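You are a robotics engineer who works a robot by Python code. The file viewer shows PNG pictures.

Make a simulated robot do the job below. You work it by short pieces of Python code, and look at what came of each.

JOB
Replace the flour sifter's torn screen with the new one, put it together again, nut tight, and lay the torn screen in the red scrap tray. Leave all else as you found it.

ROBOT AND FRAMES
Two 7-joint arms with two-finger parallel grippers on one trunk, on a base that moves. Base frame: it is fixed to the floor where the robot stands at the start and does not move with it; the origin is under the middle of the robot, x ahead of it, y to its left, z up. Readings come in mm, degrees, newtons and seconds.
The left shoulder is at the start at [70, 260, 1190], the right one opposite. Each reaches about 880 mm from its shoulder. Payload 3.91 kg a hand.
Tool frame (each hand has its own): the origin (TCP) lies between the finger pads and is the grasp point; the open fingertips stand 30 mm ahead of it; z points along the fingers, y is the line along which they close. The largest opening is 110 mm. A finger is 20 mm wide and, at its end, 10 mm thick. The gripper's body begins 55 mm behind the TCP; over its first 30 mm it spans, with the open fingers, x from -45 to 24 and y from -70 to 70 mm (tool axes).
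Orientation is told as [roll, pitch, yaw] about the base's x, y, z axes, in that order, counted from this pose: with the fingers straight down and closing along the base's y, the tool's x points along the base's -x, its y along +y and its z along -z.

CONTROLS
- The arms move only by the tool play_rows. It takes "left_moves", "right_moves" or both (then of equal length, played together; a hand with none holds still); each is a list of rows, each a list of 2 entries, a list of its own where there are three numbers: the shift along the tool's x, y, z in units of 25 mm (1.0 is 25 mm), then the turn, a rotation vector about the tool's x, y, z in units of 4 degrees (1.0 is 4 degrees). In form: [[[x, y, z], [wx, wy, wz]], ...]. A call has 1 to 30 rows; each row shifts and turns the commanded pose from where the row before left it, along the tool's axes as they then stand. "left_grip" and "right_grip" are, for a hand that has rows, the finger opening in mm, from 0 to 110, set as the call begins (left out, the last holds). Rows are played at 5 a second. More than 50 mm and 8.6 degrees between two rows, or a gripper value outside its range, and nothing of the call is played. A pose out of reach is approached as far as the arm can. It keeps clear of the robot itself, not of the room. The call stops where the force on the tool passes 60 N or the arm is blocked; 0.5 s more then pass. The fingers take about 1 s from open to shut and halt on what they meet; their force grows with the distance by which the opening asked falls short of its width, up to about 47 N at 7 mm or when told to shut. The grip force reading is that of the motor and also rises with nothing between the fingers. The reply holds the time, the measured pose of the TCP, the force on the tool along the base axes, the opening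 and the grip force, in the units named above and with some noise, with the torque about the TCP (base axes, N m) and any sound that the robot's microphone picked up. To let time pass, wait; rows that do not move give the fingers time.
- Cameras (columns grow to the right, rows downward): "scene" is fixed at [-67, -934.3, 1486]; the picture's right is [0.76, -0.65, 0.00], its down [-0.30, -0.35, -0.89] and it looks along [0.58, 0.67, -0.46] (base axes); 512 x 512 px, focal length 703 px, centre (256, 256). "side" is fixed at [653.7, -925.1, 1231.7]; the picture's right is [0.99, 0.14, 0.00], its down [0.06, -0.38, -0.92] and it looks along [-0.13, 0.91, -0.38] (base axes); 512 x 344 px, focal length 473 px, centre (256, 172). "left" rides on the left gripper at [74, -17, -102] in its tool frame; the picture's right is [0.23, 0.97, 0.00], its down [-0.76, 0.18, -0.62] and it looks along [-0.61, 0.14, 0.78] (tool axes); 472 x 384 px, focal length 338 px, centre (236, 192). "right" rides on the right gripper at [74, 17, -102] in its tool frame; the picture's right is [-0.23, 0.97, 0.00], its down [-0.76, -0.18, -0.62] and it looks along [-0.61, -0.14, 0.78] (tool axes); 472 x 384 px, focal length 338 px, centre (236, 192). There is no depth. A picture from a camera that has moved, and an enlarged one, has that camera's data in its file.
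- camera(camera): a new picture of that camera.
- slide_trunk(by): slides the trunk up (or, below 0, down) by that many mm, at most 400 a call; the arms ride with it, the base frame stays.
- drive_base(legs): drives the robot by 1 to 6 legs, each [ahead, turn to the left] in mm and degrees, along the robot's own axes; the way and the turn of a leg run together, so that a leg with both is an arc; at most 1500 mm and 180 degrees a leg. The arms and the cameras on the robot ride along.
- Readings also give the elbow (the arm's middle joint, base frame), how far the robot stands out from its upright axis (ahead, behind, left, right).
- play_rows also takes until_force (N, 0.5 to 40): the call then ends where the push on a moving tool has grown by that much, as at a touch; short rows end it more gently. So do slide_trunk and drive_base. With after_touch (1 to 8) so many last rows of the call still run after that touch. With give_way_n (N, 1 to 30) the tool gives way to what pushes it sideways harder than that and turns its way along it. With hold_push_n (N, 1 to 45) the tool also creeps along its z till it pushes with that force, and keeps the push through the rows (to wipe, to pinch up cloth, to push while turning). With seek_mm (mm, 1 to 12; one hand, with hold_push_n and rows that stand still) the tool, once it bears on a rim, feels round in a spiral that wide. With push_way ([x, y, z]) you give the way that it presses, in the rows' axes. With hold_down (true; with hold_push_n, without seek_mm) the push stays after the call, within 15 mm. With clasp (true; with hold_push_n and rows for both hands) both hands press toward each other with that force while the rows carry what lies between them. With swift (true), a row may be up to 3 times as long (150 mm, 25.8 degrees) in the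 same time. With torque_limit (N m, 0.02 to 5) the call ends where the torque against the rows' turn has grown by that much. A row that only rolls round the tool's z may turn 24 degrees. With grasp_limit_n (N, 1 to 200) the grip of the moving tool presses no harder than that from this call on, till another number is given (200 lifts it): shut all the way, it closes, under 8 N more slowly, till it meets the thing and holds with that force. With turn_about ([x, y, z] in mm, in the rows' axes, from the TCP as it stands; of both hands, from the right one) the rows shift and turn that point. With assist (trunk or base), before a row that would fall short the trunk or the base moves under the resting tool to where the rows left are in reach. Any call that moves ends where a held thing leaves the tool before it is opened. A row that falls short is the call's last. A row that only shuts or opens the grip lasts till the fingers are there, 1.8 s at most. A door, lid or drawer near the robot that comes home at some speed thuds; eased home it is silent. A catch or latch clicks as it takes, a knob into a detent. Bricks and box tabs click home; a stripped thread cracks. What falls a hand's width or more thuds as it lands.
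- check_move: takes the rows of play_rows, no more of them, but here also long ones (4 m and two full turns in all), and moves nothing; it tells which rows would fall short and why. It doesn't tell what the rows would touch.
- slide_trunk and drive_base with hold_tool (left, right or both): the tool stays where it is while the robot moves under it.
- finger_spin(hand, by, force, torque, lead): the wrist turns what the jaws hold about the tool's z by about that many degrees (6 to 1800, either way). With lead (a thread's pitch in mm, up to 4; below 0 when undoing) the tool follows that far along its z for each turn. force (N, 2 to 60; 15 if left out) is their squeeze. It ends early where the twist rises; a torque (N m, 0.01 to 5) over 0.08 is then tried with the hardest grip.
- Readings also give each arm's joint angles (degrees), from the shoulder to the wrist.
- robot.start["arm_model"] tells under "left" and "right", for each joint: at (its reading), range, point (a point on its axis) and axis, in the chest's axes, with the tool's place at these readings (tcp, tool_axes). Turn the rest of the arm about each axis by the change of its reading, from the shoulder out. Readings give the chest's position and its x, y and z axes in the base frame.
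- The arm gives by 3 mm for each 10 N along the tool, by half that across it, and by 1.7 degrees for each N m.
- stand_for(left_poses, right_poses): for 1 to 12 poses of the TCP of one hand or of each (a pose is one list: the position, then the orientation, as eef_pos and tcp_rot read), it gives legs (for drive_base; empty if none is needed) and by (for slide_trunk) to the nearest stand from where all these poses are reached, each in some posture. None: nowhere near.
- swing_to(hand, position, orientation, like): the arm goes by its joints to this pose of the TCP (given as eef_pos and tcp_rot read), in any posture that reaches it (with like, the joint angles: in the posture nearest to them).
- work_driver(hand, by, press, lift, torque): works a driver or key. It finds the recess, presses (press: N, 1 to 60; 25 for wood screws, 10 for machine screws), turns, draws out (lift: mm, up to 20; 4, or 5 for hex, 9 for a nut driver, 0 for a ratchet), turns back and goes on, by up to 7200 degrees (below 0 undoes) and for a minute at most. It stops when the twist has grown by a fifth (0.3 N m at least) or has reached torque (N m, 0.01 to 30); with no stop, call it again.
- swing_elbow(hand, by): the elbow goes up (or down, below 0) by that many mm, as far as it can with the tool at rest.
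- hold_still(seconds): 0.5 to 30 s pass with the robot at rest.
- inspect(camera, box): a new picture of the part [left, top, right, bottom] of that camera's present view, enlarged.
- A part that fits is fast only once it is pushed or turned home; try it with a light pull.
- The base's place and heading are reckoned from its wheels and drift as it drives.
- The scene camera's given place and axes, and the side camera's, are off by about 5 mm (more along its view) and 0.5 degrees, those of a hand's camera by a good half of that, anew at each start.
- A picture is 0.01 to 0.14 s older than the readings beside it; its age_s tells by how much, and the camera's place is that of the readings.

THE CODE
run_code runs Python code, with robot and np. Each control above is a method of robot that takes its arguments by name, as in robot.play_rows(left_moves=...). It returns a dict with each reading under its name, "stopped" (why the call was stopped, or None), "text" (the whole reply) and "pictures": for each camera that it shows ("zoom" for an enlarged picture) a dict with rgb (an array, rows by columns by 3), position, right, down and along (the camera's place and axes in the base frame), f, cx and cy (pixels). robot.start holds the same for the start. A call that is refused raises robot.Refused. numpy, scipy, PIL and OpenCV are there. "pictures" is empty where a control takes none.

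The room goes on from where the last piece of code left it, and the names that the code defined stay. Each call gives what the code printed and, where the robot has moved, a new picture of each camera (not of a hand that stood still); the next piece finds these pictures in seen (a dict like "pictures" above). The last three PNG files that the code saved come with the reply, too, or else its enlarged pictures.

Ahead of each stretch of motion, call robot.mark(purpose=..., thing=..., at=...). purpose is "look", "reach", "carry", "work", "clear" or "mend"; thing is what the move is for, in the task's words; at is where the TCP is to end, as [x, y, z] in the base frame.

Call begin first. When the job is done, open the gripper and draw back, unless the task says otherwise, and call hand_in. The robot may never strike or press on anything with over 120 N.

Request:
begin()

```text
The code runs in /workdir/runs/start0.
time_s: 0.0
left_eef_pos: [457.3, 8.6, 1065.2]
left_tcp_rot: [0.0, 0.1, 0.0]
left_ft_force: [1.0, 0.8, 0.2]
left_torque: [0.06, 0.01, -0.01]
left_grip_width: 109.8
left_grasp_force: 0.0
left_joint angles: [128.9, -0.7, -116.1, 103.3, -55.2, 32.1, -165.1]
left_elbow: [372.8, 227.4, 1416.1]
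right_eef_pos: [373.9, -432.5, 1034.0]
right_tcp_rot: [0.1, 0.0, -0.1]
right_ft_force: [0.1, 1.0, 0.2]
right_torque: [-0.02, 0.0, 0.01]
right_grip_width: 110.0
right_grasp_force: 0.2
right_joint angles: [-22.4, 129.2, 15.0, 130.1, -56.9, 19.3, 148.9]
right_elbow: [190.5, -547.7, 1408.1]
trunk travel left (down, up): [-700.0, 240.0]
robot x, y, heading: [-1.3, -3.5, -0.1]
stands out: [507.0, 284.0, 326.0, 632.0]
chest position: [-0.8, -0.5, 1190.4]
chest axes: [[1.0, 0.0, -0.0001], [0.0, 1.0, 0.0002], [0.0001, -0.0002, 1.0]]
at 0 s; pictures: scene, right, left, side
```

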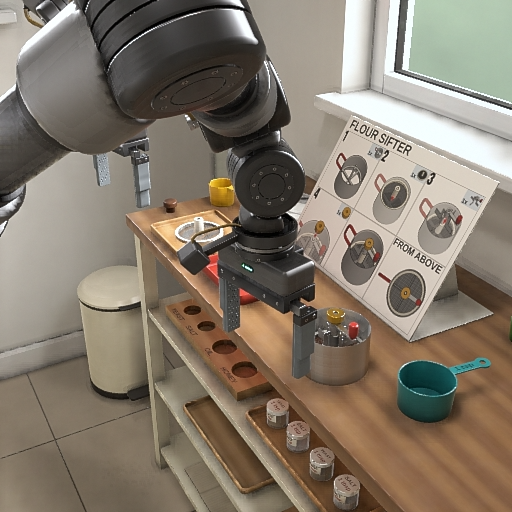

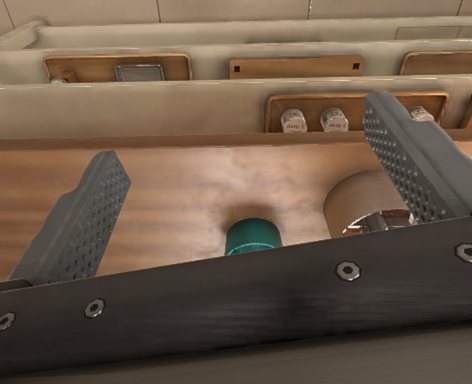

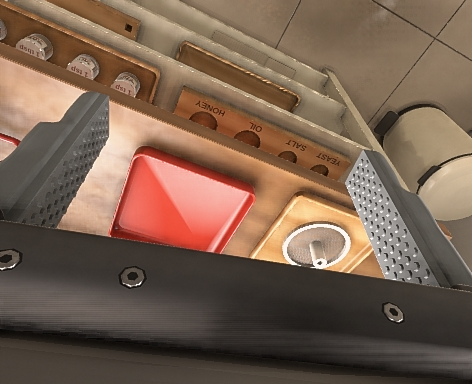

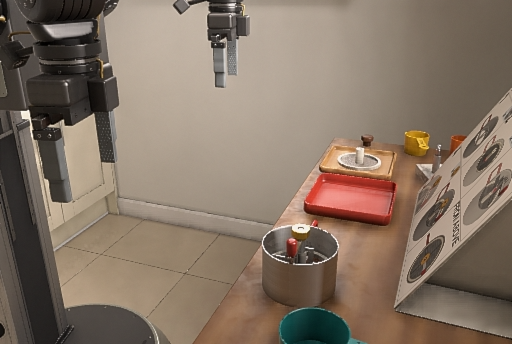

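```python
from PIL import Image
import numpy as np
def save(p,name,scale=1):
    im=Image.fromarray(np.asarray(p['rgb']).astype(np.uint8))
    if scale!=1: im=im.resize((int(im.width*scale),int(im.height*scale)),Image.LANCZOS)
    im.save(name)
r1=robot.inspect(camera='scene',box=[290,110,510,340])
r2=robot.inspect(camera='scene',box=[295,295,385,390])
r3=robot.inspect(camera='side',box=[250,210,350,310])
print(r1['text'])
for r in (r1,r2,r3):
    p=r['pictures']['zoom']; print({k:(v if k!='rgb' else v.shape) for k,v in p.items()})
print(robot.start.keys())
print(robot.start['arm_model'])
```

```text
2.23 times; it has an f, cx and cy of its own
{'position': array([ -67. , -934.3, 1486. ]), 'right': array([ 0.7565, -0.654 ,  0.    ]), 'down': array([-0.3033, -0.3508, -0.886 ]), 'along': array([ 0.5794,  0.6702, -0.4638]), 'f': 1565.7, 'cx': -57.9, 'cy': 325.0, 'age_s': 0.09, 'rgb': (512, 512, 3)}
{'position': array([ -67. , -934.3, 1486. ]), 'right': array([ 0.7565, -0.654 ,  0.    ]), 'down': array([-0.3033, -0.3508, -0.886 ]), 'along': array([ 0.5794,  0.6702, -0.4638]), 'f': 3790.7, 'cx': -196.7, 'cy': -210.2, 'age_s': 0.09, 'rgb': (512, 512, 3)}
{'position': array([ 653.7, -925.1, 1231.7]), 'right': array([0.9895, 0.1447, 0.    ]), 'down': array([ 0.0554, -0.3787, -0.9239]), 'along': array([-0.1336,  0.9142, -0.3827]), 'f': 1625.6, 'cx': 104.6, 'cy': -130.7, 'age_s': 0.087, 'rgb': (344, 512, 3)}
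dict_keys(['stopped', 'text', 'time_s', 'left_eef_pos', 'left_tcp_rot', 'left_ft_force', 'left_torque', 'left_grip_width', 'left_grasp_force', 'left_joint angles', 'left_elbow', 'right_eef_pos', 'right_tcp_rot', 'right_ft_force', 'right_torque', 'right_grip_width', 'right_grasp_force', 'right_joint angles', 'right_elbow', 'trunk travel left (down, up)', 'robot x, y, heading', 'stands out', 'chest position', 'chest axes', 'pictures', 'arm_model'])
{'left': {'at': [128.9, -0.65, -116.15, 103.3, -55.16, 32.06, -165.1], 'range': [[-66.0, 170.0], [-23.0, 147.0], [-147.0, 147.0], [2.0, 144.0], [-84.0, 84.0], [-115.0, 115.0], [-172.0, 172.0]], 'point': [[69.8, 188.0, 0.0], [69.8, 260.4, 0.0], [158.2, 259.1, 71.3], [372.6, 228.3, 226.8], [417.2, 19.4, 130.9], [456.9, 8.9, 65.2], [456.9, 8.9, 10.2]], 'axis': [[0.0, -1.0, 0.0002], [-0.628, 0.0002, 0.7782], [-0.7781, 0.0112, -0.628], [0.5676, 0.4405, -0.6955], [-0.8191, 0.2175, -0.5308], [0.2566, 0.9665, 0.0001], [0.0, -0.0001, 1.0]], 'slides': [False, False, False, False, False, False, False], 'tcp': [456.9, 8.9, -124.8], 'tool_axes': [[-1.0, -0.0006, 0.0], [-0.0006, 1.0, 0.0001], [0.0, 0.0001, -1.0]]}, 'right': {'at': [-22.43, 129.24, 15.04, 130.06, -56.85, 19.26, 148.93], 'range': [[-66.0, 170.0], [-23.0, 147.0], [-147.0, 147.0], [2.0, 144.0], [-84.0, 84.0], [-115.0, 115.0], [-172.0, 172.0]], 'point': [[69.8, -187.5, 0.1], [69.8, -259.9, 0.1], [97.2, -347.8, 66.5], [191.2, -547.8, 215.8], [352.4, -418.1, 106.3], [374.3, -431.4, 33.1], [374.3, -431.4, -21.9]], 'axis': [[0.0, -1.0, 0.0002], [-0.9244, 0.0001, 0.3814], [0.2413, -0.7744, 0.5849], [0.0454, 0.6111, 0.7903], [0.8085, -0.4871, 0.3302], [0.5161, 0.8566, 0.0], [0.0002, -0.0002, -1.0]], 'slides': [False, False, False, False, False, False, False], 'tcp': [374.4, -431.4, -156.9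], 'tool_axes': [[-1.0, 0.0001, -0.0002], [0.0001, 1.0, -0.0002], [0.0002, -0.0002, -1.0]]}}
at 0 s; pictures: 002_zoom.png, 003_zoom.png, 004_zoom.png
```

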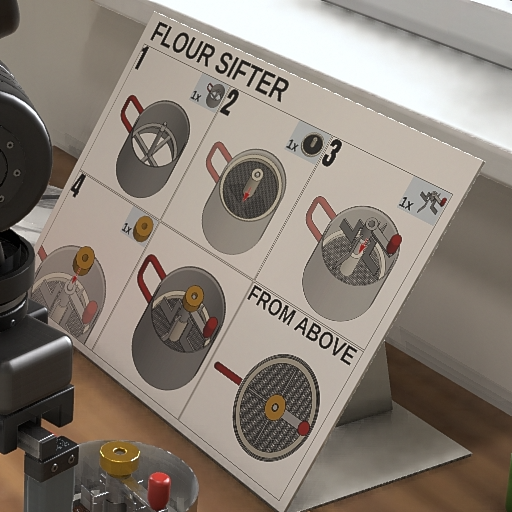

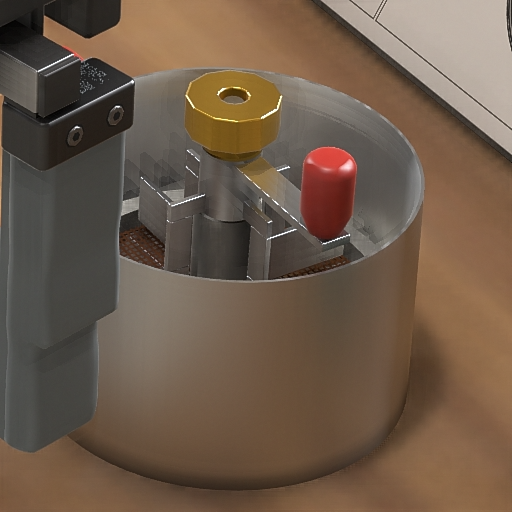

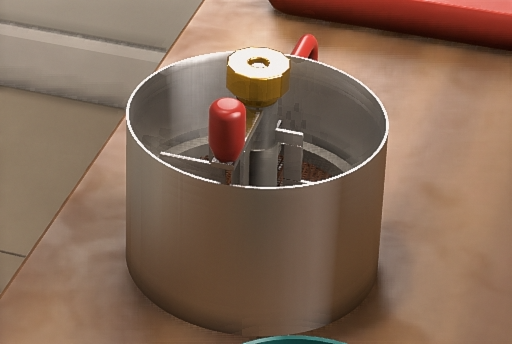

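```python
r1=robot.inspect(camera='scene',box=[325,135,415,225])
r2=robot.inspect(camera='scene',box=[405,175,495,265])
r3=robot.inspect(camera='scene',box=[295,200,395,300])
```

```text
at 0 s; pictures: 005_zoom.png, 006_zoom.png, 007_zoom.png
```

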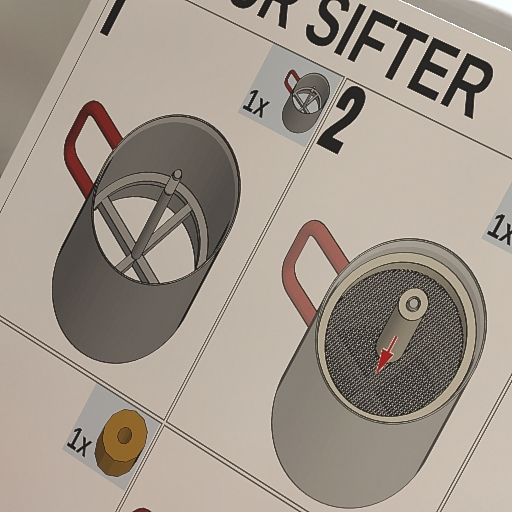

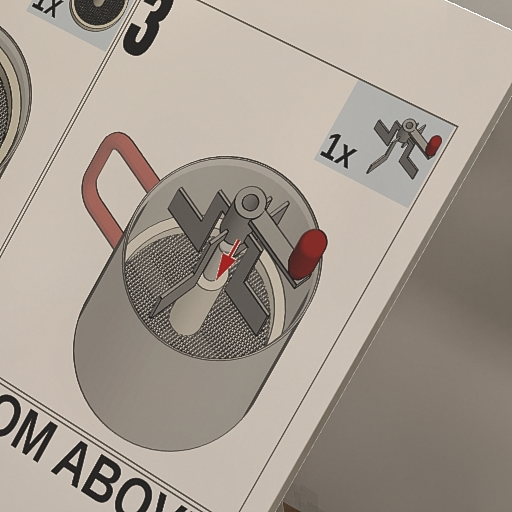

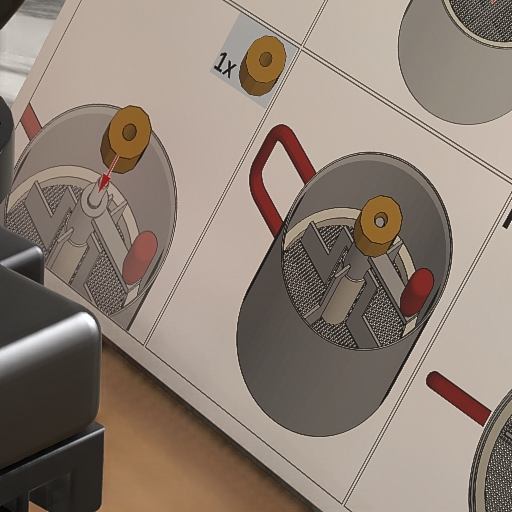

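```python
r1=robot.inspect(camera='scene',box=[370,250,450,330])
r2=robot.inspect(camera='side',box=[315,125,405,185])
r3=robot.inspect(camera='left',box=[270,200,370,282])
```

```text
at 0 s; pictures: 008_zoom.png, 009_zoom.png, 010_zoom.png
```

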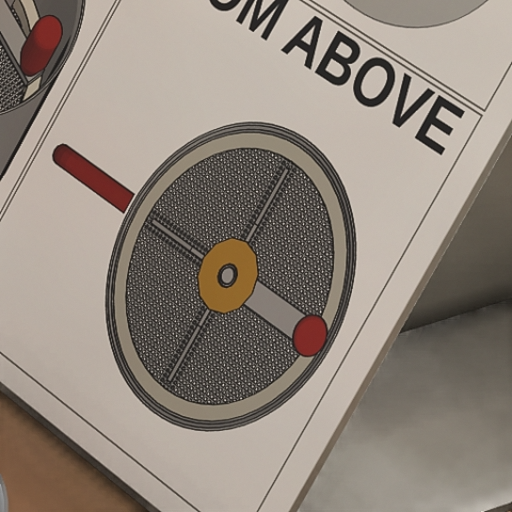

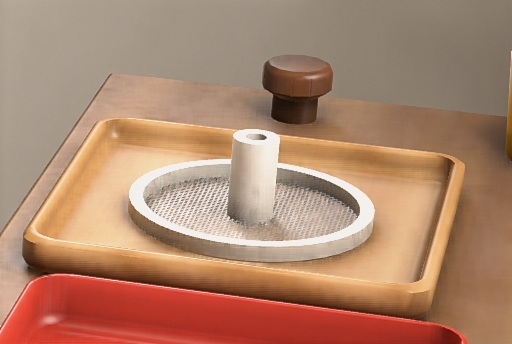

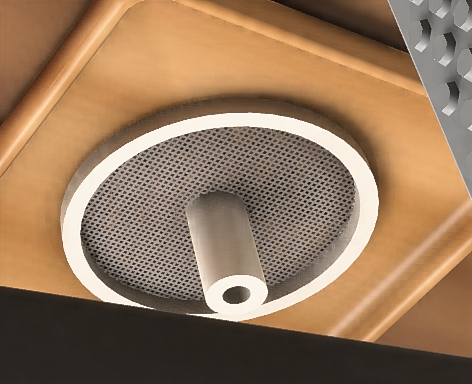

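```python
def ray(p,u,v):
    d=np.array(p['along'])+np.array(p['right'])*(u-p['cx'])/p['f']+np.array(p['down'])*(v-p['cy'])/p['f']
    return np.array(p['position'],float),d/np.linalg.norm(d)
def tri(*obs):
    A=np.zeros((3,3));b=np.zeros(3);rs=[]
    for p,u,v in obs:
        o,d=ray(p,u,v);M=np.eye(3)-np.outer(d,d);A+=M;b+=M@o;rs.append((o,d))
    X=np.linalg.solve(A,b)
    return X,[float(np.linalg.norm(np.cross(X-o,d))) for o,d in rs]
def onz(p,u,v,z):
    o,d=ray(p,u,v);return o+d*(z-o[2])/d[2]
def proj(p,X):
    v=np.array(X,float)-np.array(p['position']);z=v@np.array(p['along'])
    return np.array([p['cx']+p['f']*(v@np.array(p['right']))/z,p['cy']+p['f']*(v@np.array(p['down']))/z]).T
np.set_printoptions(precision=2,suppress=True)
Zs=robot.inspect(camera='scene',box=[295,295,385,390])['pictures']['zoom']
Zd=robot.inspect(camera='side',box=[250,215,350,282])['pictures']['zoom']
Zs2=robot.inspect(camera='scene',box=[140,185,240,285])['pictures']['zoom']
```

```text
at 0 s; pictures: 011_zoom.png, 012_zoom.png, 013_zoom.png
```

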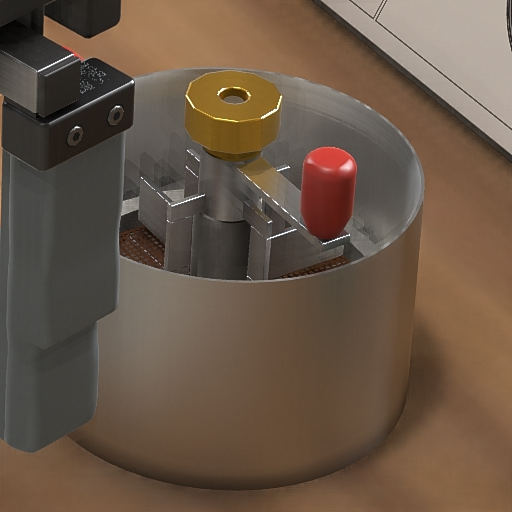

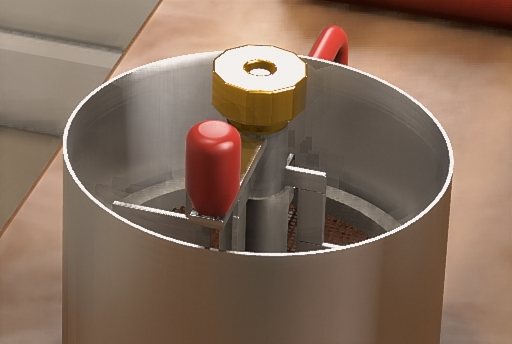

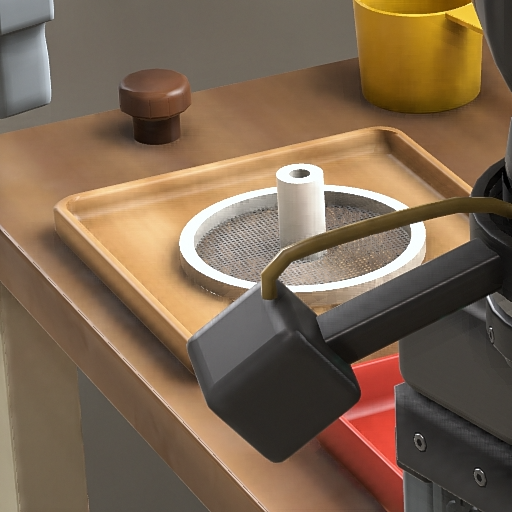

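```python
Zd2=robot.inspect(camera='side',box=[315,125,405,185])['pictures']['zoom']
Zl=robot.inspect(camera='left',box=[270,200,370,282])['pictures']['zoom']
Zd3=robot.inspect(camera='side',box=[230,130,440,330])['pictures']['zoom']
print('nut top',tri((Zs,234,95),(Zd,259.5,67)))
print('knob top',tri((Zs,329,157),(Zd,213,129)))
print('sleeve top',tri((Zs2,300,173),(Zd2,255,136)))
print('sleeve top 3',tri((Zs2,300,173),(Zd2,255,136),(Zl,236,295)))
print('sleeve top 3',tri((Zs2,300,173),(Zl,236,295)),tri((Zd2,255,136),(Zl,236,295)))
print('tamper',tri((Zs2,154,82),(Zd2,297,63)))
from scipy.optimize import least_squares
def fitcircle(obs,x0):
    # obs: list of (p,[(u,v)..]); horizontal circle cx,cy,z,r
    def res(x):
        out=[]
        for p,pts in obs:
            for u,v in pts:
                X=onz(p,u,v,x[2]); out.append(np.hypot(X[0]-x[0],X[1]-x[1])-x[3])
        return out
    s=least_squares(res,x0);return s.x,np.array(s.fun)
print('rim',fitcircle([(Zs,[(424,185),(250,281),(150,269),(350,263),(400,231),(300,75),(380,110),(160,70)]),(Zd,[(64,145),(453,167),(260,254),(150,232),(380,235),(150,63),(370,78),(200,54)])],[620,-250,900,50]))
print('screen rim',fitcircle([(Zs2,[(180,243),(425,238),(330,185),(240,193),(240,286),(330,291)]),(Zd2,[(129,197),(374,210),(260,247),(200,160),(310,169)]),(Zl,[(62,232),(378,200),(250,112),(130,142),(330,272)])],[620,150,850,50]))
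```

```text
nut top (array([ 631.99, -316.31,  897.46]), [4.629793849343853, 4.6297938493439075])
knob top (array([ 622.03, -361.65,  902.95]), [4.590303043694933, 4.590303043694826])
sleeve top (array([749.7 , 201.95, 842.61]), [4.704362857613988, 4.704362857614116])
sleeve top 3 (array([749.25, 205.16, 839.75]), [6.835531087018719, 2.9133819348902144, 4.270669626348347])
sleeve top 3 (array([746.28, 202.53, 843.94]), [5.385172952017609, 5.385172952017629]) (array([748.39, 206.59, 835.66]), [0.6843052190998821, 0.6843052191000336])
tamper (array([779.36, 355.11, 827.22]), [4.272808521922748, 4.272808521922605])
rim (array([ 636.46, -317.17,  871.62,   55.43]), array([ -3.09,  -5.29,  -1.47,  -6.83,  -6.37,   7.74,   4.03,   9.17,
         6.26,  -4.39,   7.03,   8.81,   1.81,  -1.6 , -10.94,  -4.88]))
screen rim (array([752.29, 204.38, 810.28,  53.61]), array([  0.67,  -0.79,  12.26,  12.03, -10.13, -10.59,   4.  ,  -3.65,
         9.8 ,  -7.09, -10.57,  -2.51,   2.36,   7.98,   4.79,  -8.57]))
at 0 s; pictures: 014_zoom.png, 015_zoom.png, 016_zoom.png
```

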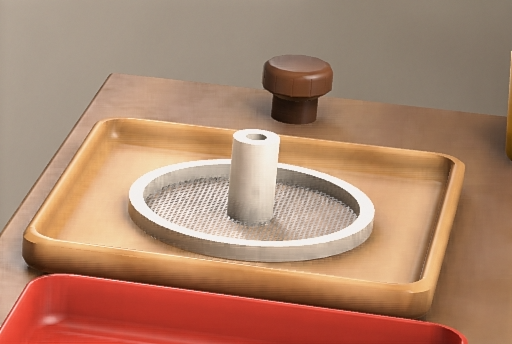

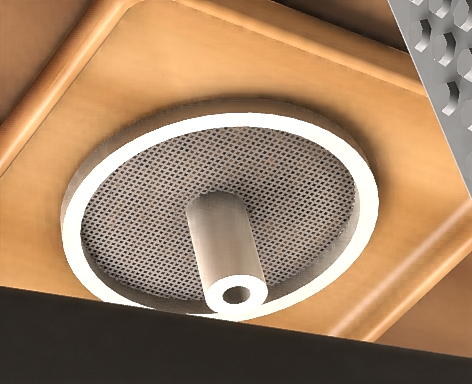

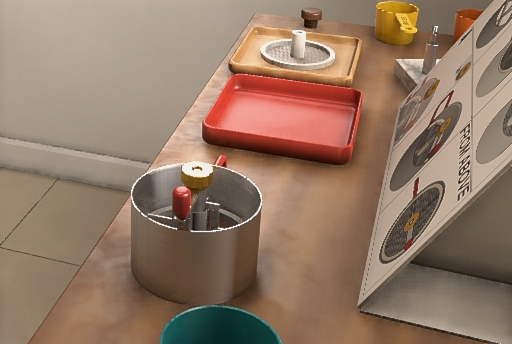

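```python
A=robot.inspect(camera='side',box=[380,115,500,195])['pictures']['zoom']
B=robot.inspect(camera='side',box=[0,90,170,210])['pictures']['zoom']
C=robot.inspect(camera='side',box=[180,20,285,90])['pictures']['zoom']
```

```text
at 0 s; pictures: 017_zoom.png, 018_zoom.png, 019_zoom.png
```

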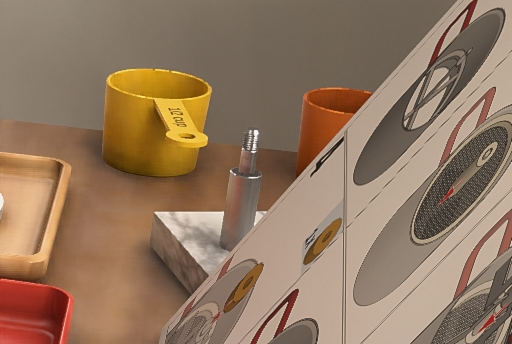

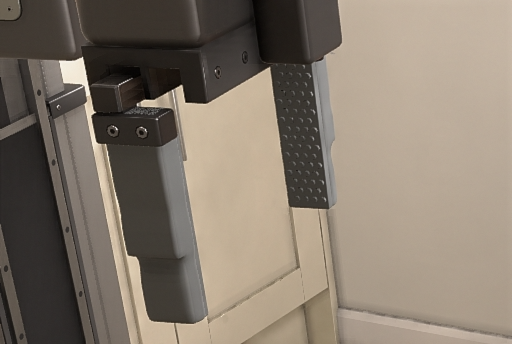

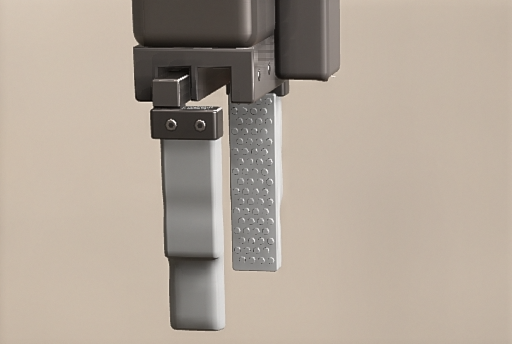

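```python
D=robot.inspect(camera='scene',box=[205,265,335,395])['pictures']['zoom']
E=robot.inspect(camera='scene',box=[80,130,170,220])['pictures']['zoom']
F=robot.inspect(camera='right',box=[310,155,430,250])['pictures']['zoom']
```

```text
at 0 s; pictures: 020_zoom.png, 021_zoom.png, 022_zoom.png
```

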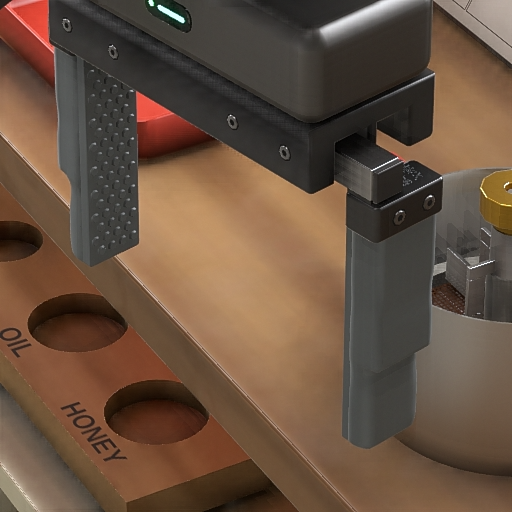

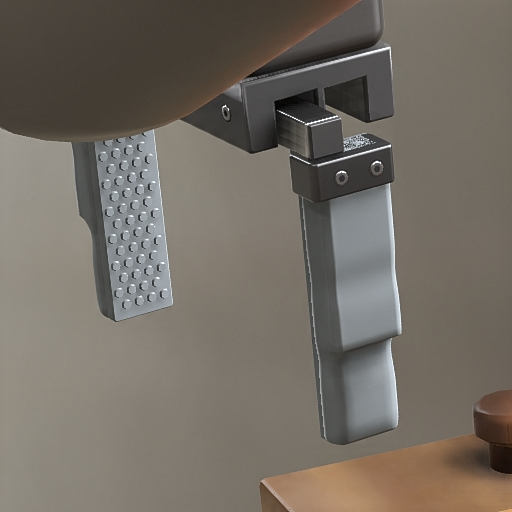

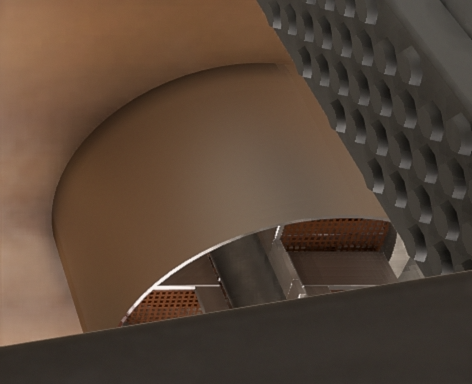

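```python
from scipy.spatial.transform import Rotation as Rot
R0=np.diag([-1.,1,-1])
def Rtool(rot): return Rot.from_euler('xyz',rot,degrees=True).as_matrix()@R0
st=robot.start
def tp(st,h,v): return np.array(st[h+'_eef_pos'])+Rtool(st[h+'_tcp_rot'])@np.array(v,float)
for nm,p,h in (('B',B,'right'),('C',C,'left'),('D',D,'right'),('E',E,'left')):
    print(nm,p['f'])
    for v in ([10,55,30],[-10,55,30],[10,-65,30],[-10,-65,30],[-10,-55,30],[10,-55,30]):
        print('  ',v,proj(p,tp(st,h,v)))
for h in ('left','right'):
    p=st['pictures'][h]
    print(h,{k:v for k,v in p.items() if k!='rgb'})
    for v in ([10,55,30],[-10,55,30],[10,-55,30],[-10,-55,30],[0,0,0]):
        print('  ',v,proj(p,tp(st,h,v)))
    save(p,h+'0.png',2.5)
```

```text
B 1354.7
   [10, 55, 30] [285.39 206.62]
   [-10, 55, 30] [326.42 208.94]
   [10, -65, 30] [144.25 320.16]
   [-10, -65, 30] [193.27 323.57]
   [-10, -55, 30] [206.5  312.18]
   [10, -55, 30] [158.25 308.9 ]
C 2304.3
   [10, 55, 30] [230.46 274.78]
   [-10, 55, 30] [275.51 276.15]
   [10, -65, 30] [168.71 334.32]
   [-10, -65, 30] [219.11 336.04]
   [-10, -55, 30] [224.33 330.5 ]
   [10, -55, 30] [174.43 328.8 ]
D 2770.1
   [10, 55, 30] [ 76.07 294.8 ]
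   [-10, 55, 30] [126.67 270.8 ]
   [10, -65, 30] [346.19 482.61]
   [-10, -65, 30] [398.02 453.34]
   [-10, -55, 30] [373.28 436.7 ]
   [10, -55, 30] [321.54 465.47]
E 4001.3
   [10, 55, 30] [104.18 353.9 ]
   [-10, 55, 30] [163.93 337.11]
   [10, -65, 30] [324.99 481.03]
   [-10, -65, 30] [386.77 461.68]
   [-10, -55, 30] [366.97 450.62]
   [10, -55, 30] [305.36 469.72]
left {'position': array([ 384.3,   -8.6, 1168.7]), 'right': array([-0.23,  0.97,  0.  ]), 'down': array([0.76, 0.18, 0.62]), 'along': array([ 0.61,  0.14, -0.78]), 'f': 338.4, 'cx': 236.0, 'cy': 192.0, 'age_s': 0.083}
   [10, 55, 30] [360.16 142.38]
   [-10, 55, 30] [341.71 177.25]
   [10, -55, 30] [110.1   88.72]
   [-10, -55, 30] [110.09 131.58]
   [0, 0, 0] [236.58 176.59]
right {'position': array([ 300.9, -414.2, 1135.1]), 'right': array([0.23, 0.97, 0.  ]), 'down': array([ 0.76, -0.18,  0.62]), 'along': array([ 0.61, -0.14, -0.78]), 'f': 338.4, 'cx': 236.0, 'cy': 192.0, 'age_s': 0.07}
   [10, 55, 30] [360.84  92.06]
   [-10, 55, 30] [360.93 135.19]
   [10, -55, 30] [108.05 145.69]
   [-10, -55, 30] [126.92 180.74]
   [0, 0, 0] [232.45 181.11]
at 0 s; pictures: left0.png, right0.png
```

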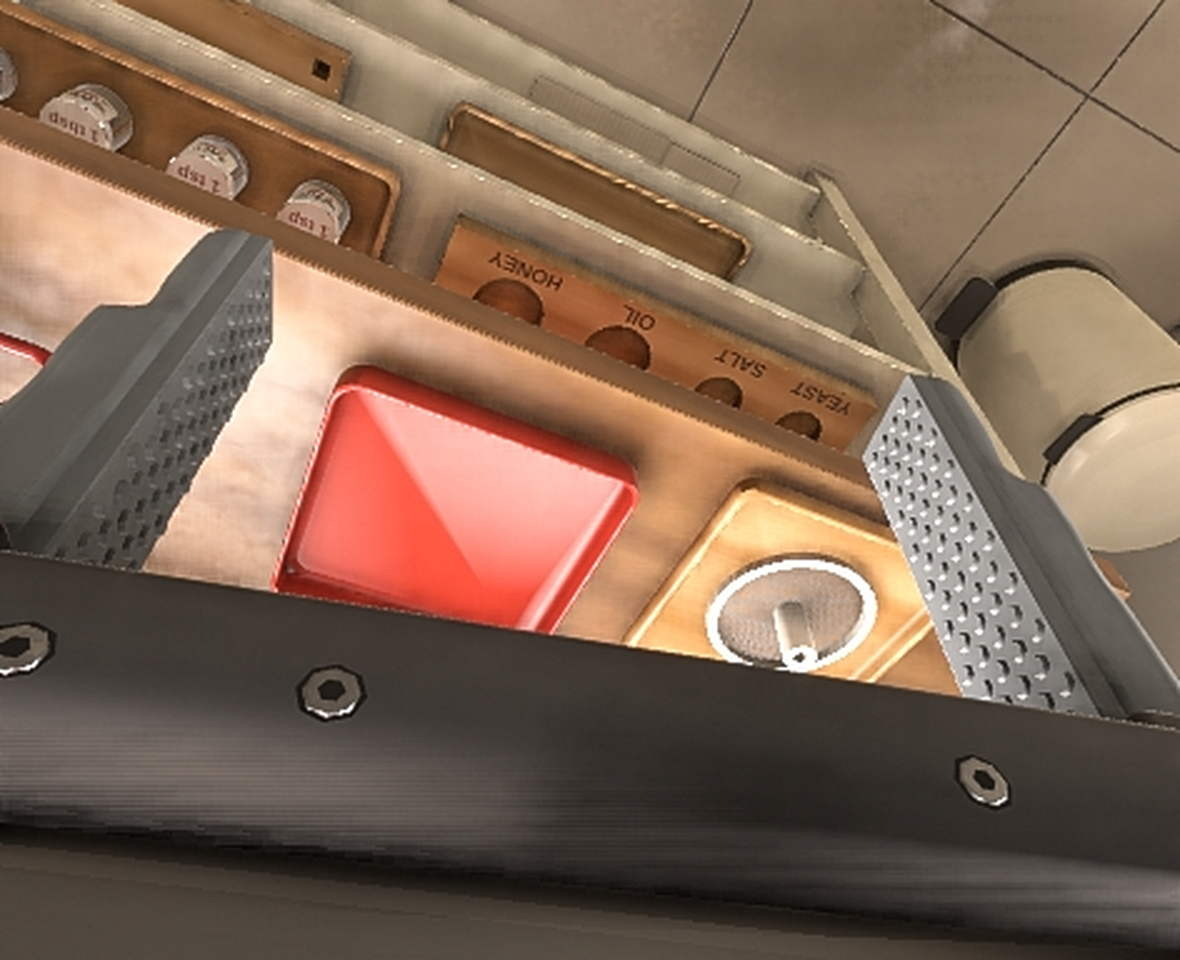

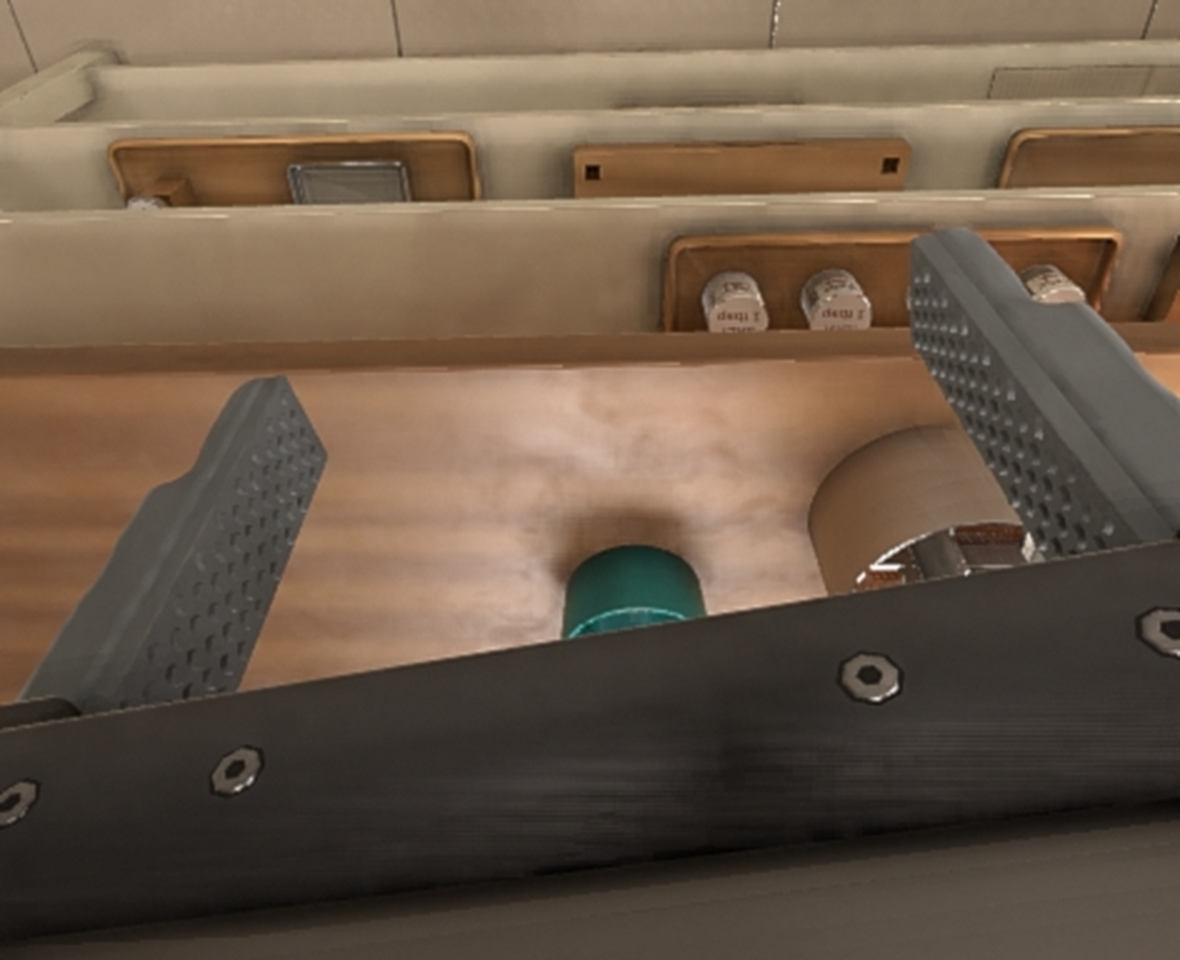

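```python
CAMS=['scene','side','left','right']
corr={c:np.zeros(6) for c in CAMS}
def fix(p,c,x=None):
    x=corr[c] if x is None else x
    M=np.array([p['right'],p['down'],p['along']],float).T
    U,_,Vt=np.linalg.svd(M);M=U@Vt
    M2=M@Rot.from_rotvec(np.radians(x[3:])).as_matrix()
    q=dict(p);q['position']=np.array(p['position'],float)+M@x[:3];q['right'],q['down'],q['along']=M2.T
    return q
P0=st['pictures']
known=[] # cam,p,u,v,X,sigma_mm
def addtips(c,p,s,h,lst,sig=0.7):
    for v,(a,b) in lst: known.append((c,p,a,b,tp(s,h,v),sig))
addtips('side',B,st,'right',[([9.5,55,30],(288.5,207)),([-9.5,55,30],(329,209)),([0,-65,30],(171,322))])
addtips('side',C,st,'left',[([9.5,55,30],(233,270.5)),([-9.5,55,30],(276,271.5)),([0,-65,30],(195,330))])
addtips('scene',D,st,'right',[([9.5,55,30],(90,266)),([-9.5,55,30],(138,244)),([0,-65,30],(386,437))])
addtips('scene',E,st,'left',[([9.5,55,30],(114,321)),([-9.5,55,30],(173,304)),([0,-65,30],(367,437))])
addtips('right',P0['right'],st,'right',[([9.5,55,30],(364.8,96)),([-9.5,55,30],(364.8,137.5)),([9.5,-55,30],(113.6,150.4)),([-9.5,-55,30],(130.8,182.8))],0.5)
addtips('left',P0['left'],st,'left',[([9.5,55,30],(362.8,150)),([-9.5,55,30],(345.6,182)),([9.5,-55,30],(108.8,95)),([-9.5,-55,30],(108.8,136))],0.5)
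shared={'nut':[('scene',Zs,234,95),('side',Zd,259.5,67)],'knob':[('scene',Zs,329,157),('side',Zd,213,129)],
 'sleeve':[('scene',Zs2,300,173),('side',Zd2,255,136),('left',Zl,236,295)],'tamper':[('scene',Zs2,154,81),('side',Zd2,297,63)]}
def bundle():
    names=list(shared)
    x0=np.concatenate([corr[c] for c in CAMS]+[tri(*[(fix(p,c),u,v) for c,p,u,v in shared[n]])[0] for n in names])
    def res(x):
        cc={c:x[6*i:6*i+6] for i,c in enumerate(CAMS)};out=[]
        for c in CAMS:
            s=np.array([4,4,7,.4,.4,.4]) if c in('scene','side') else np.array([2,2,2,.3,.3,.3])
            out+=list(cc[c]/s)
        def e(c,p,u,v,X,sig):
            q=fix(p,c,cc[c]);z=(X-q['position'])@q['along']
            return list((proj(q,X)-[u,v])*z/q['f']/sig)
        for k in known: out+=e(*k)
        for j,n in enumerate(names):
            for c,p,u,v in shared[n]: out+=e(c,p,u,v,x[24+3*j:27+3*j],0.4)
        return out
    s=least_squares(res,x0)
    for i,c in enumerate(CAMS): corr[c]=s.x[6*i:6*i+6];print(c,corr[c])
    pts={n:s.x[24+3*j:27+3*j] for j,n in enumerate(names)}
    print(pts);print(np.array(s.fun[24:]));return pts
pts=bundle()
zs,zd,zs2,zd2,zl,zd3=fix(Zs,'scene'),fix(Zd,'side'),fix(Zs2,'scene'),fix(Zd2,'side'),fix(Zl,'left'),fix(Zd3,'side')
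print('rim',fitcircle([(zs,[(424,185),(250,281),(150,269),(350,263),(400,231),(300,75),(380,110),(160,70)]),(zd,[(64,145),(453,167),(260,254),(150,232),(380,235),(150,63),(370,78),(200,54)])],[620,-250,900,50]))
print('screen rim',fitcircle([(zs2,[(180,243),(425,238),(330,185),(240,193),(240,286),(330,291)]),(zd2,[(129,197),(374,210),(260,247),(200,160),(310,169)]),(zl,[(62,232),(378,200),(250,112),(130,142),(330,272)])],[620,150,850,50]))
print('table corner',tri((fix(E,'scene'),261,482),(zd2,110,74)))
```

```text
scene [-1.45  1.6  -0.04 -0.48 -0.11  0.41]
side [-0.08 -1.12  0.17 -0.19 -0.09  0.25]
left [-0.45 -3.07  2.44 -0.09 -0.02 -0.03]
right [-1.54 -1.1  -0.52  0.08 -0.13  0.08]
{'nut': array([ 629.03, -313.28,  888.95]), 'knob': array([ 618.99, -358.67,  894.53]), 'sleeve': array([747.16, 205.4 , 832.47]), 'tamper': array([776.96, 358.79, 816.77])}
[ 0.08 -0.24 -0.93 -0.22  0.37  0.43  0.09 -0.25 -0.01 -0.18  0.4   0.57
 -0.07  0.11 -0.16 -0.34  0.04 -0.02  0.57 -0.09 -0.46  0.19  0.02 -0.19
  0.07  0.48 -0.02 -0.28 -0.3  -0.41  0.06  0.07  0.09 -0.92 -0.72  0.16
  0.24  0.1   0.33  0.07  0.01  0.1   0.04 -0.1   0.01  0.11  0.04 -0.1
 -0.04  0.23 -0.01 -0.08 -0.    0.17  0.01 -0.2  -0.07  0.18]
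rim (array([ 629.16, -313.6 ,  863.38,   56.03]), array([-0.2 , -0.17,  0.99, -0.52, -0.87,  1.21,  0.99,  0.65,  0.11,
        0.29,  0.25,  0.15, -0.4 ,  0.26, -2.12, -0.62]))
screen rim (array([747.12, 204.71, 802.39,  52.69]), array([ 0.52, -0.46,  0.25,  1.98, -0.71,  0.8 , -0.2 ,  0.55,  1.42,
        0.45,  0.23, -0.66,  0.47, -0.1 , -1.03, -3.51]))
table corner (array([688.65, 417.66, 787.58]), [0.1389707350576274, 0.1389707350575279])
at 0 s; pictures: none, as the robot has not moved
```

```python
import cv2
def ortho(p,z,xr,yr,s=1.0,grid=50):
    # image up = +x, image left = +y
    xs=np.arange(xr[1],xr[0],-1/s);ys=np.arange(yr[1],yr[0],-1/s)
    Y,X=np.meshgrid(ys,xs);Pn=np.stack([X,Y,np.full_like(X,z)],-1).reshape(-1,3)
    uv=proj(p,Pn).reshape(X.shape+(2,)).astype(np.float32)-0.5
    im=cv2.remap(np.asarray(p['rgb']).astype(np.uint8),uv[...,0],uv[...,1],cv2.INTER_CUBIC)
    im=np.ascontiguousarray(im)
    if grid:
        for x in range(int(np.ceil(xr[0]/grid)*grid),int(xr[1]),grid):
            r=int((xr[1]-x)*s);cv2.line(im,(0,r),(im.shape[1],r),(0,255,255),1);cv2.putText(im,str(x),(2,r-2),0,0.4,(255,255,0),1)
        for y in range(int(np.ceil(yr[0]/grid)*grid),int(yr[1]),grid):
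            c=int((yr[1]-y)*s);cv2.line(im,(c,0),(c,im.shape[0]),(0,255,255),1);cv2.putText(im,str(y),(c+2,12),0,0.4,(255,255,0),1)
    return im
Image.fromarray(np.vstack([ortho(fix(P0['side'],'side'),789,(480,950),(-700,450)),ortho(fix(P0['scene'],'scene'),789,(480,950),(-700,450))])).save('map.png')
sc=fix(P0['scene'],'scene');sd=fix(P0['side'],'side')
print('card bottom corner',tri((sc,409,338),(sd,396,308)))
G=robot.inspect(camera='left',box=[0,115,60,165])['pictures']['zoom']
for uv in [(499,181),(353,115)]:
    print([onz(sc,*uv,z) for z in (950,1000,1050)])
```

```text
card bottom corner (array([ 770.09, -356.1 ,  796.22]), [1.9011451095721426, 1.9011451095719558])
[array([1156.39, -258.31,  950.  ]), array([1041.82, -321.5 , 1000.  ]), array([ 927.25, -384.69, 1050.  ])]
[array([1275.36,  240.42,  950.  ]), array([1149.66,  130.58, 1000.  ]), array([1023.96,   20.75, 1050.  ])]
at 0 s; pictures: map.png
```

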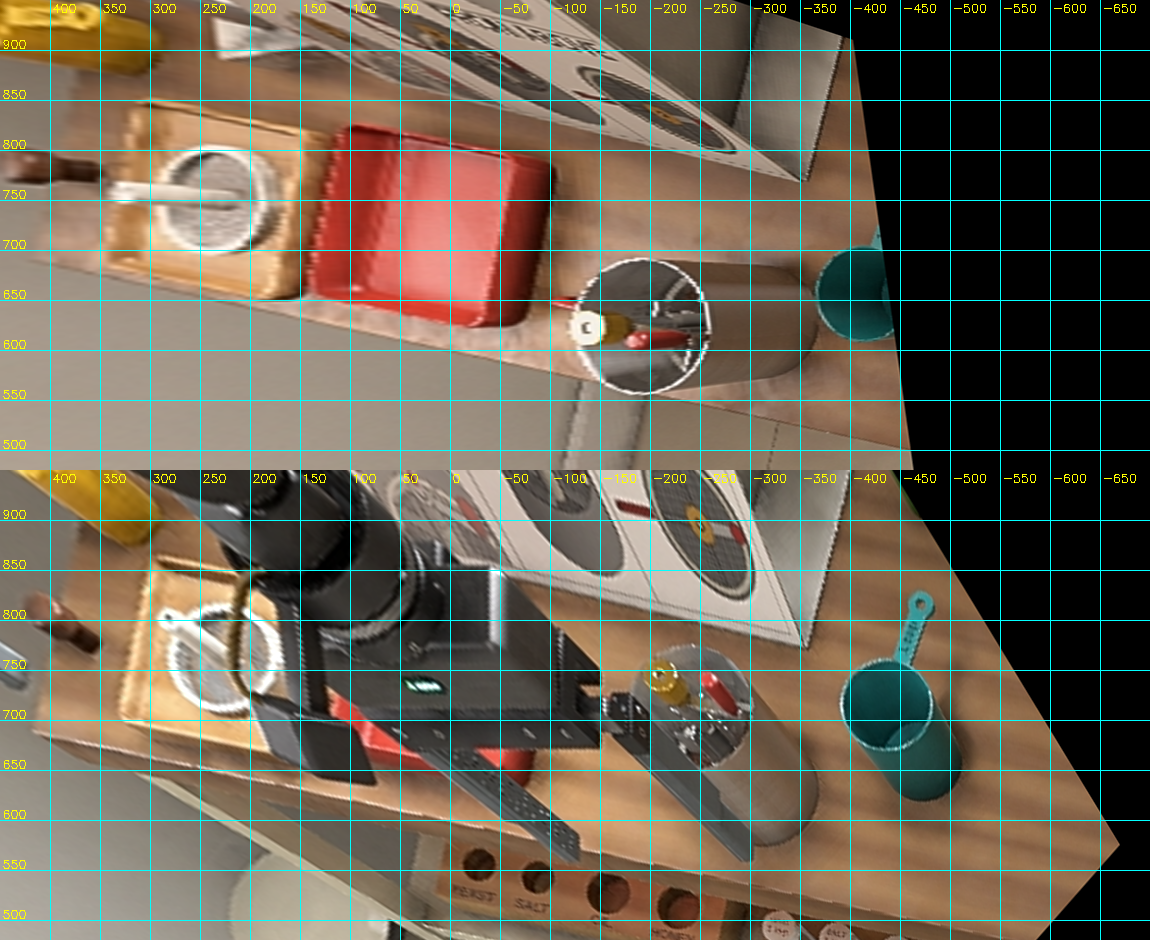

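```python
POST=np.array([629.1,-313.4])
def onplane(p,u,v,X0,n):
    o,d=ray(p,u,v);return o+d*((np.array(X0)-o)@n)/(d@n)
a=np.radians(77.5);hd=np.array([np.cos(a),np.sin(a),0]);hn=np.array([-hd[1],hd[0],0])
g=fix(G,'left');save(G,'G.png')
Hh=robot.inspect(camera='side',box=[295,212,335,239])['pictures']['zoom'];save(Hh,'Hh.png')
for r in (56,70,85,95,105):
    for z in (815,830,845,858):
        X=np.r_[POST,z]+r*hd
        print(r,z,proj(g,X),proj(fix(Hh,'side'),X))
print(robot.stand_for(left_poses=[[629,-313,900,0,0,-60],[747,205,845,0,0,-20],[722,0,850,0,0,-30]],right_poses=[[629,-313,905,0,0,-12],[572,-402,820,0,0,-12]]))
```

```text
56 815 [-169.95  152.93] [175.63 507.64]
56 830 [-230.66  203.03] [180.16 406.37]
56 845 [-295.2   256.29] [184.77 303.55]
56 858 [-354.52  305.25] [188.82 213.17]
70 815 [-68.89 187.92] [203.54 452.95]
70 830 [-125.94  238.6 ] [208.21 352.84]
70 845 [-186.56  292.44] [212.95 251.24]
70 858 [-242.24  341.9 ] [217.12 161.94]
85 815 [ 37.3 224.7] [232.5  396.19]
85 830 [-15.98 275.95] [237.31 297.31]
85 845 [-72.55 330.37] [242.19 196.97]
85 858 [-124.49  380.33] [246.48 108.8 ]
95 815 [106.92 248.8 ] [251.29 359.37]
95 830 [ 56.07 300.42] [256.18 261.29]
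95 845 [  2.11 355.21] [261.15 161.78]
95 858 [-47.41 405.49] [265.51  74.35]
105 815 [175.61 272.59] [269.68 323.33]
105 830 [127.15 324.56] [274.66 226.04]
105 845 [ 75.73 379.7 ] [279.7  127.34]
105 858 [ 28.56 430.29] [284.13  40.64]
{'stopped': None, 'text': 'legs: [[0.0, -45.0], [318.2, 0.0], [0.0, 45.0]]\nby: -200.0', 'legs': [[0.0, -45.0], [318.2, 0.0], [0.0, 45.0]], 'by': -200.0, 'pictures': {}}
at 0 s; pictures: scene, side, G.png, Hh.png
```

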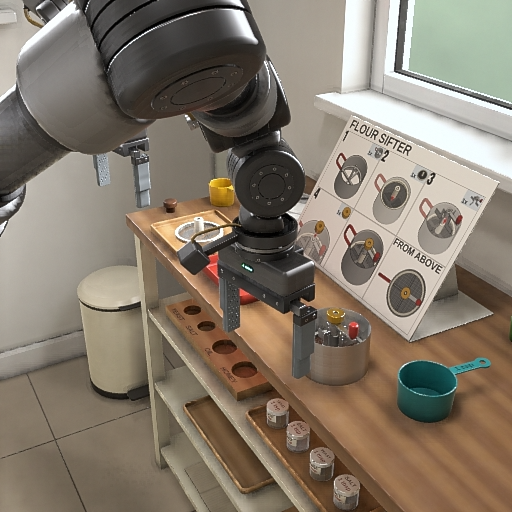

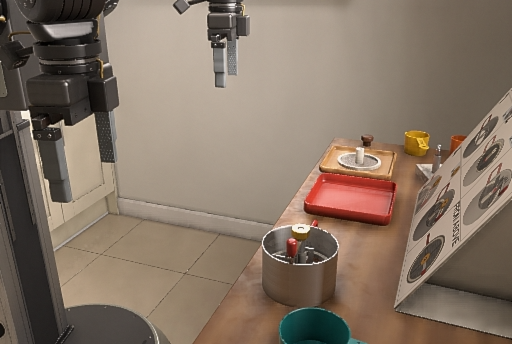

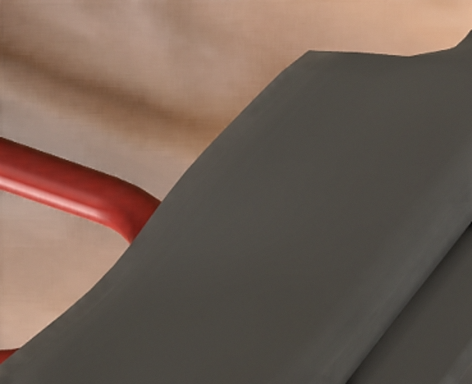

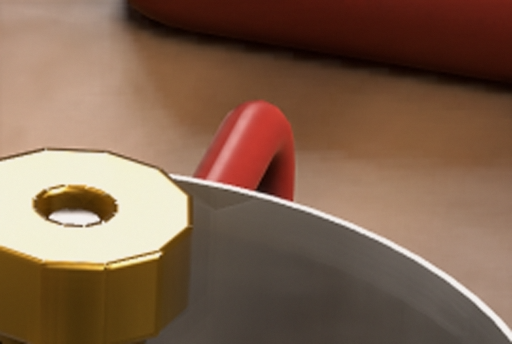

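```python
AM=st['arm_model']
def fk(h,q,full=False):
    m=AM[h];R=np.eye(3);t=np.zeros(3);P=[];Ax=[]
    for i in range(7):
        p=np.array(m['point'][i]);ax=np.array(m['axis'][i]);ax=ax/np.linalg.norm(ax)
        P.append(R@p+t);Ax.append(R@ax)
        Ri=Rot.from_rotvec(ax*np.radians(q[i]-m['at'][i])).as_matrix()
        t=R@(p-Ri@p)+t;R=R@Ri
    X=R@np.array(m['tcp'])+t;RT=R@np.array(m['tool_axes']).T
    return (X,RT,np.array(P),np.array(Ax)) if full else (X,RT)
def Rz(a): return Rot.from_euler('z',a,degrees=True).as_matrix()
def ik(h,X,RT,q0,iters=80,center=0.03):
    rg=np.array(AM[h]['range']);q=np.array(q0,float);mid=rg.mean(1);half=(rg[:,1]-rg[:,0])/2
    for it in range(iters):
        x,r,P,Ax=fk(h,q,True)
        e=np.r_[(X-x)/200,Rot.from_matrix(RT@r.T).as_rotvec()]
        J=np.vstack([np.cross(Ax,x-P).T/200,Ax.T])
        n=np.linalg.norm(e)
        if n>0.3:e=e*0.3/n
        Ji=J.T@np.linalg.inv(J@J.T+1e-3*np.eye(6))
        gq=-((q-mid)/half)**5*center*(it<iters-8)*5
        dq=Ji@e+(np.eye(7)-Ji@J)@gq
        q=np.clip(q+np.degrees(dq),rg[:,0],rg[:,1])
    x,r=fk(h,q)
    return q,np.linalg.norm(X-x),np.degrees(np.linalg.norm(Rot.from_matrix(RT@r.T).as_rotvec())),np.min(np.minimum(q-rg[:,0],rg[:,1]-q))
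def inchest(stand,X,RT):
    x,y,th,z=stand;R=Rz(th);return R.T@(np.array(X,float)-[x,y,z]),R.T@RT
def Rv(yaw): return Rz(yaw)@R0
def Rhandle(alpha,flip=False):
    z=-hd*np.cos(np.radians(alpha))+np.array([0,0,-1.])*np.sin(np.radians(alpha))
    x=hd*(-np.sin(np.radians(alpha)))+np.array([0,0,1.])*np.cos(np.radians(alpha))
    if flip:x=-x
    return np.array([x,np.cross(z,x),z]).T
print(Rhandle(30),Rhandle(90),Rv(77.5))
rng=np.random.default_rng(0)
def best(h,stand,X,RT,n=6):
    rg=np.array(AM[h]['range']);out=[]
    Xc,Rc=inchest(stand,X,RT)
    for k in range(n):
        q0=AM[h]['at'] if k==0 else rng.uniform(rg[:,0],rg[:,1])*0.7
        s=ik(h,Xc,Rc,q0,60)
        if s[1]<2 and s[2]<1: out.append((k,s[0].round(),round(s[3]),fk(h,s[0],True)[2][3].round()))
    return out
for stand in ([194,-43,-25,1190],[190,-150,-12,1190]):
    print(stand)
    for nm,h,X,RT in [('handle',"left",np.r_[POST,845]+100*hd,Rhandle(35)),('handleflip',"left",np.r_[POST,845]+100*hd,Rhandle(45,True)),('post0','left',[629,-313,880],Rv(-12)),('post60','left',[629,-313,880],Rv(60)),('new','left',[747,205,845],Rv(20)),('nut','right',[629,-313,905],Rv(-12))]:
        print(nm);[print('   ',o) for o in best(h,stand,X,RT)]
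```

```text
[[-0.11 -0.98 -0.19]
 [-0.49  0.22 -0.85]
 [ 0.87  0.   -0.5 ]] [[-0.22 -0.98 -0.  ]
 [-0.98  0.22 -0.  ]
 [ 0.    0.   -1.  ]] [[-0.22 -0.98  0.  ]
 [-0.98  0.22  0.  ]
 [ 0.    0.   -1.  ]]
[194, -43, -25, 1190]
handle
    (0, array([  62.,   37.,  -88.,  108.,  -27.,   -8., -116.]), 36, array([ 353.,  463., -151.]))
    (2, array([  43.,   32.,  -58.,  106.,  -49.,  -12., -125.]), 35, array([ 311.,  441., -231.]))
    (3, array([  43.,   32.,  -57.,  106.,  -50.,  -13., -125.]), 34, array([ 310.,  440., -233.]))
    (5, array([  59.,   37.,  -84.,  108.,  -30.,   -8., -118.]), 36, array([ 347.,  463., -162.]))
handleflip
    (1, array([ 54.,  31., -67., 107., -54., -16.,  66.]), 30, array([ 350.,  432., -191.]))
    (2, array([ 54.,  31., -68., 107., -54., -16.,  66.]), 30, array([ 351.,  433., -188.]))
    (3, array([ 62.,  33., -81., 108., -44., -14.,  70.]), 36, array([ 367.,  441., -153.]))
post0
    (0, array([ 104.,  -15., -125.,   78.,  -54.,   21., -161.]), 8, array([422., 136.,  69.]))
post60
    (0, array([  98.,  -13., -114.,   74.,  -67.,   14.,  -97.]), 10, array([432., 151.,  35.]))
    (5, array([  98.,  -13., -114.,   75.,  -67.,   14.,  -96.]), 10, array([431., 150.,  37.]))
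new
    (1, array([  96.,   -5.,  116.,  116.,   65.,   -6., -153.]), 18, array([449., 255.,  24.]))
nut
    (3, array([  98.,    7., -108.,   94.,  -73.,    7.,  164.]), 8, array([ 446., -279.,   47.]))
    (5, array([  98.,    7., -108.,   94.,  -73.,    7.,  164.]), 8, array([ 446., -279.,   47.]))
[190, -150, -12, 1190]
handle
    (0, array([  65.,   36.,  -91.,  105.,  -31.,    3., -122.]), 39, array([ 364.,  456., -139.]))
    (2, array([  48.,   32.,  -62.,  103.,  -53.,   -1., -130.]), 31, array([ 328.,  438., -214.]))
handleflip
    (3, array([ 62.,  32., -78., 106., -50.,  -5.,  60.]), 34, array([ 370.,  433., -156.]))
post0
    (0, array([ 106.,  -16., -123.,   87.,  -53.,   17., -166.]), 6, array([419., 134.,  80.]))
post60
    (0, array([  99.,  -13., -113.,   85.,  -66.,   11., -100.]), 10, array([431., 151.,  43.]))
new
    (1, array([  86.,   61., -101.,   98.,  -76.,   -4.,  158.]), 8, array([276., 578., -20.]))
nut
at 0 s; pictures: none, as the robot has not moved
```

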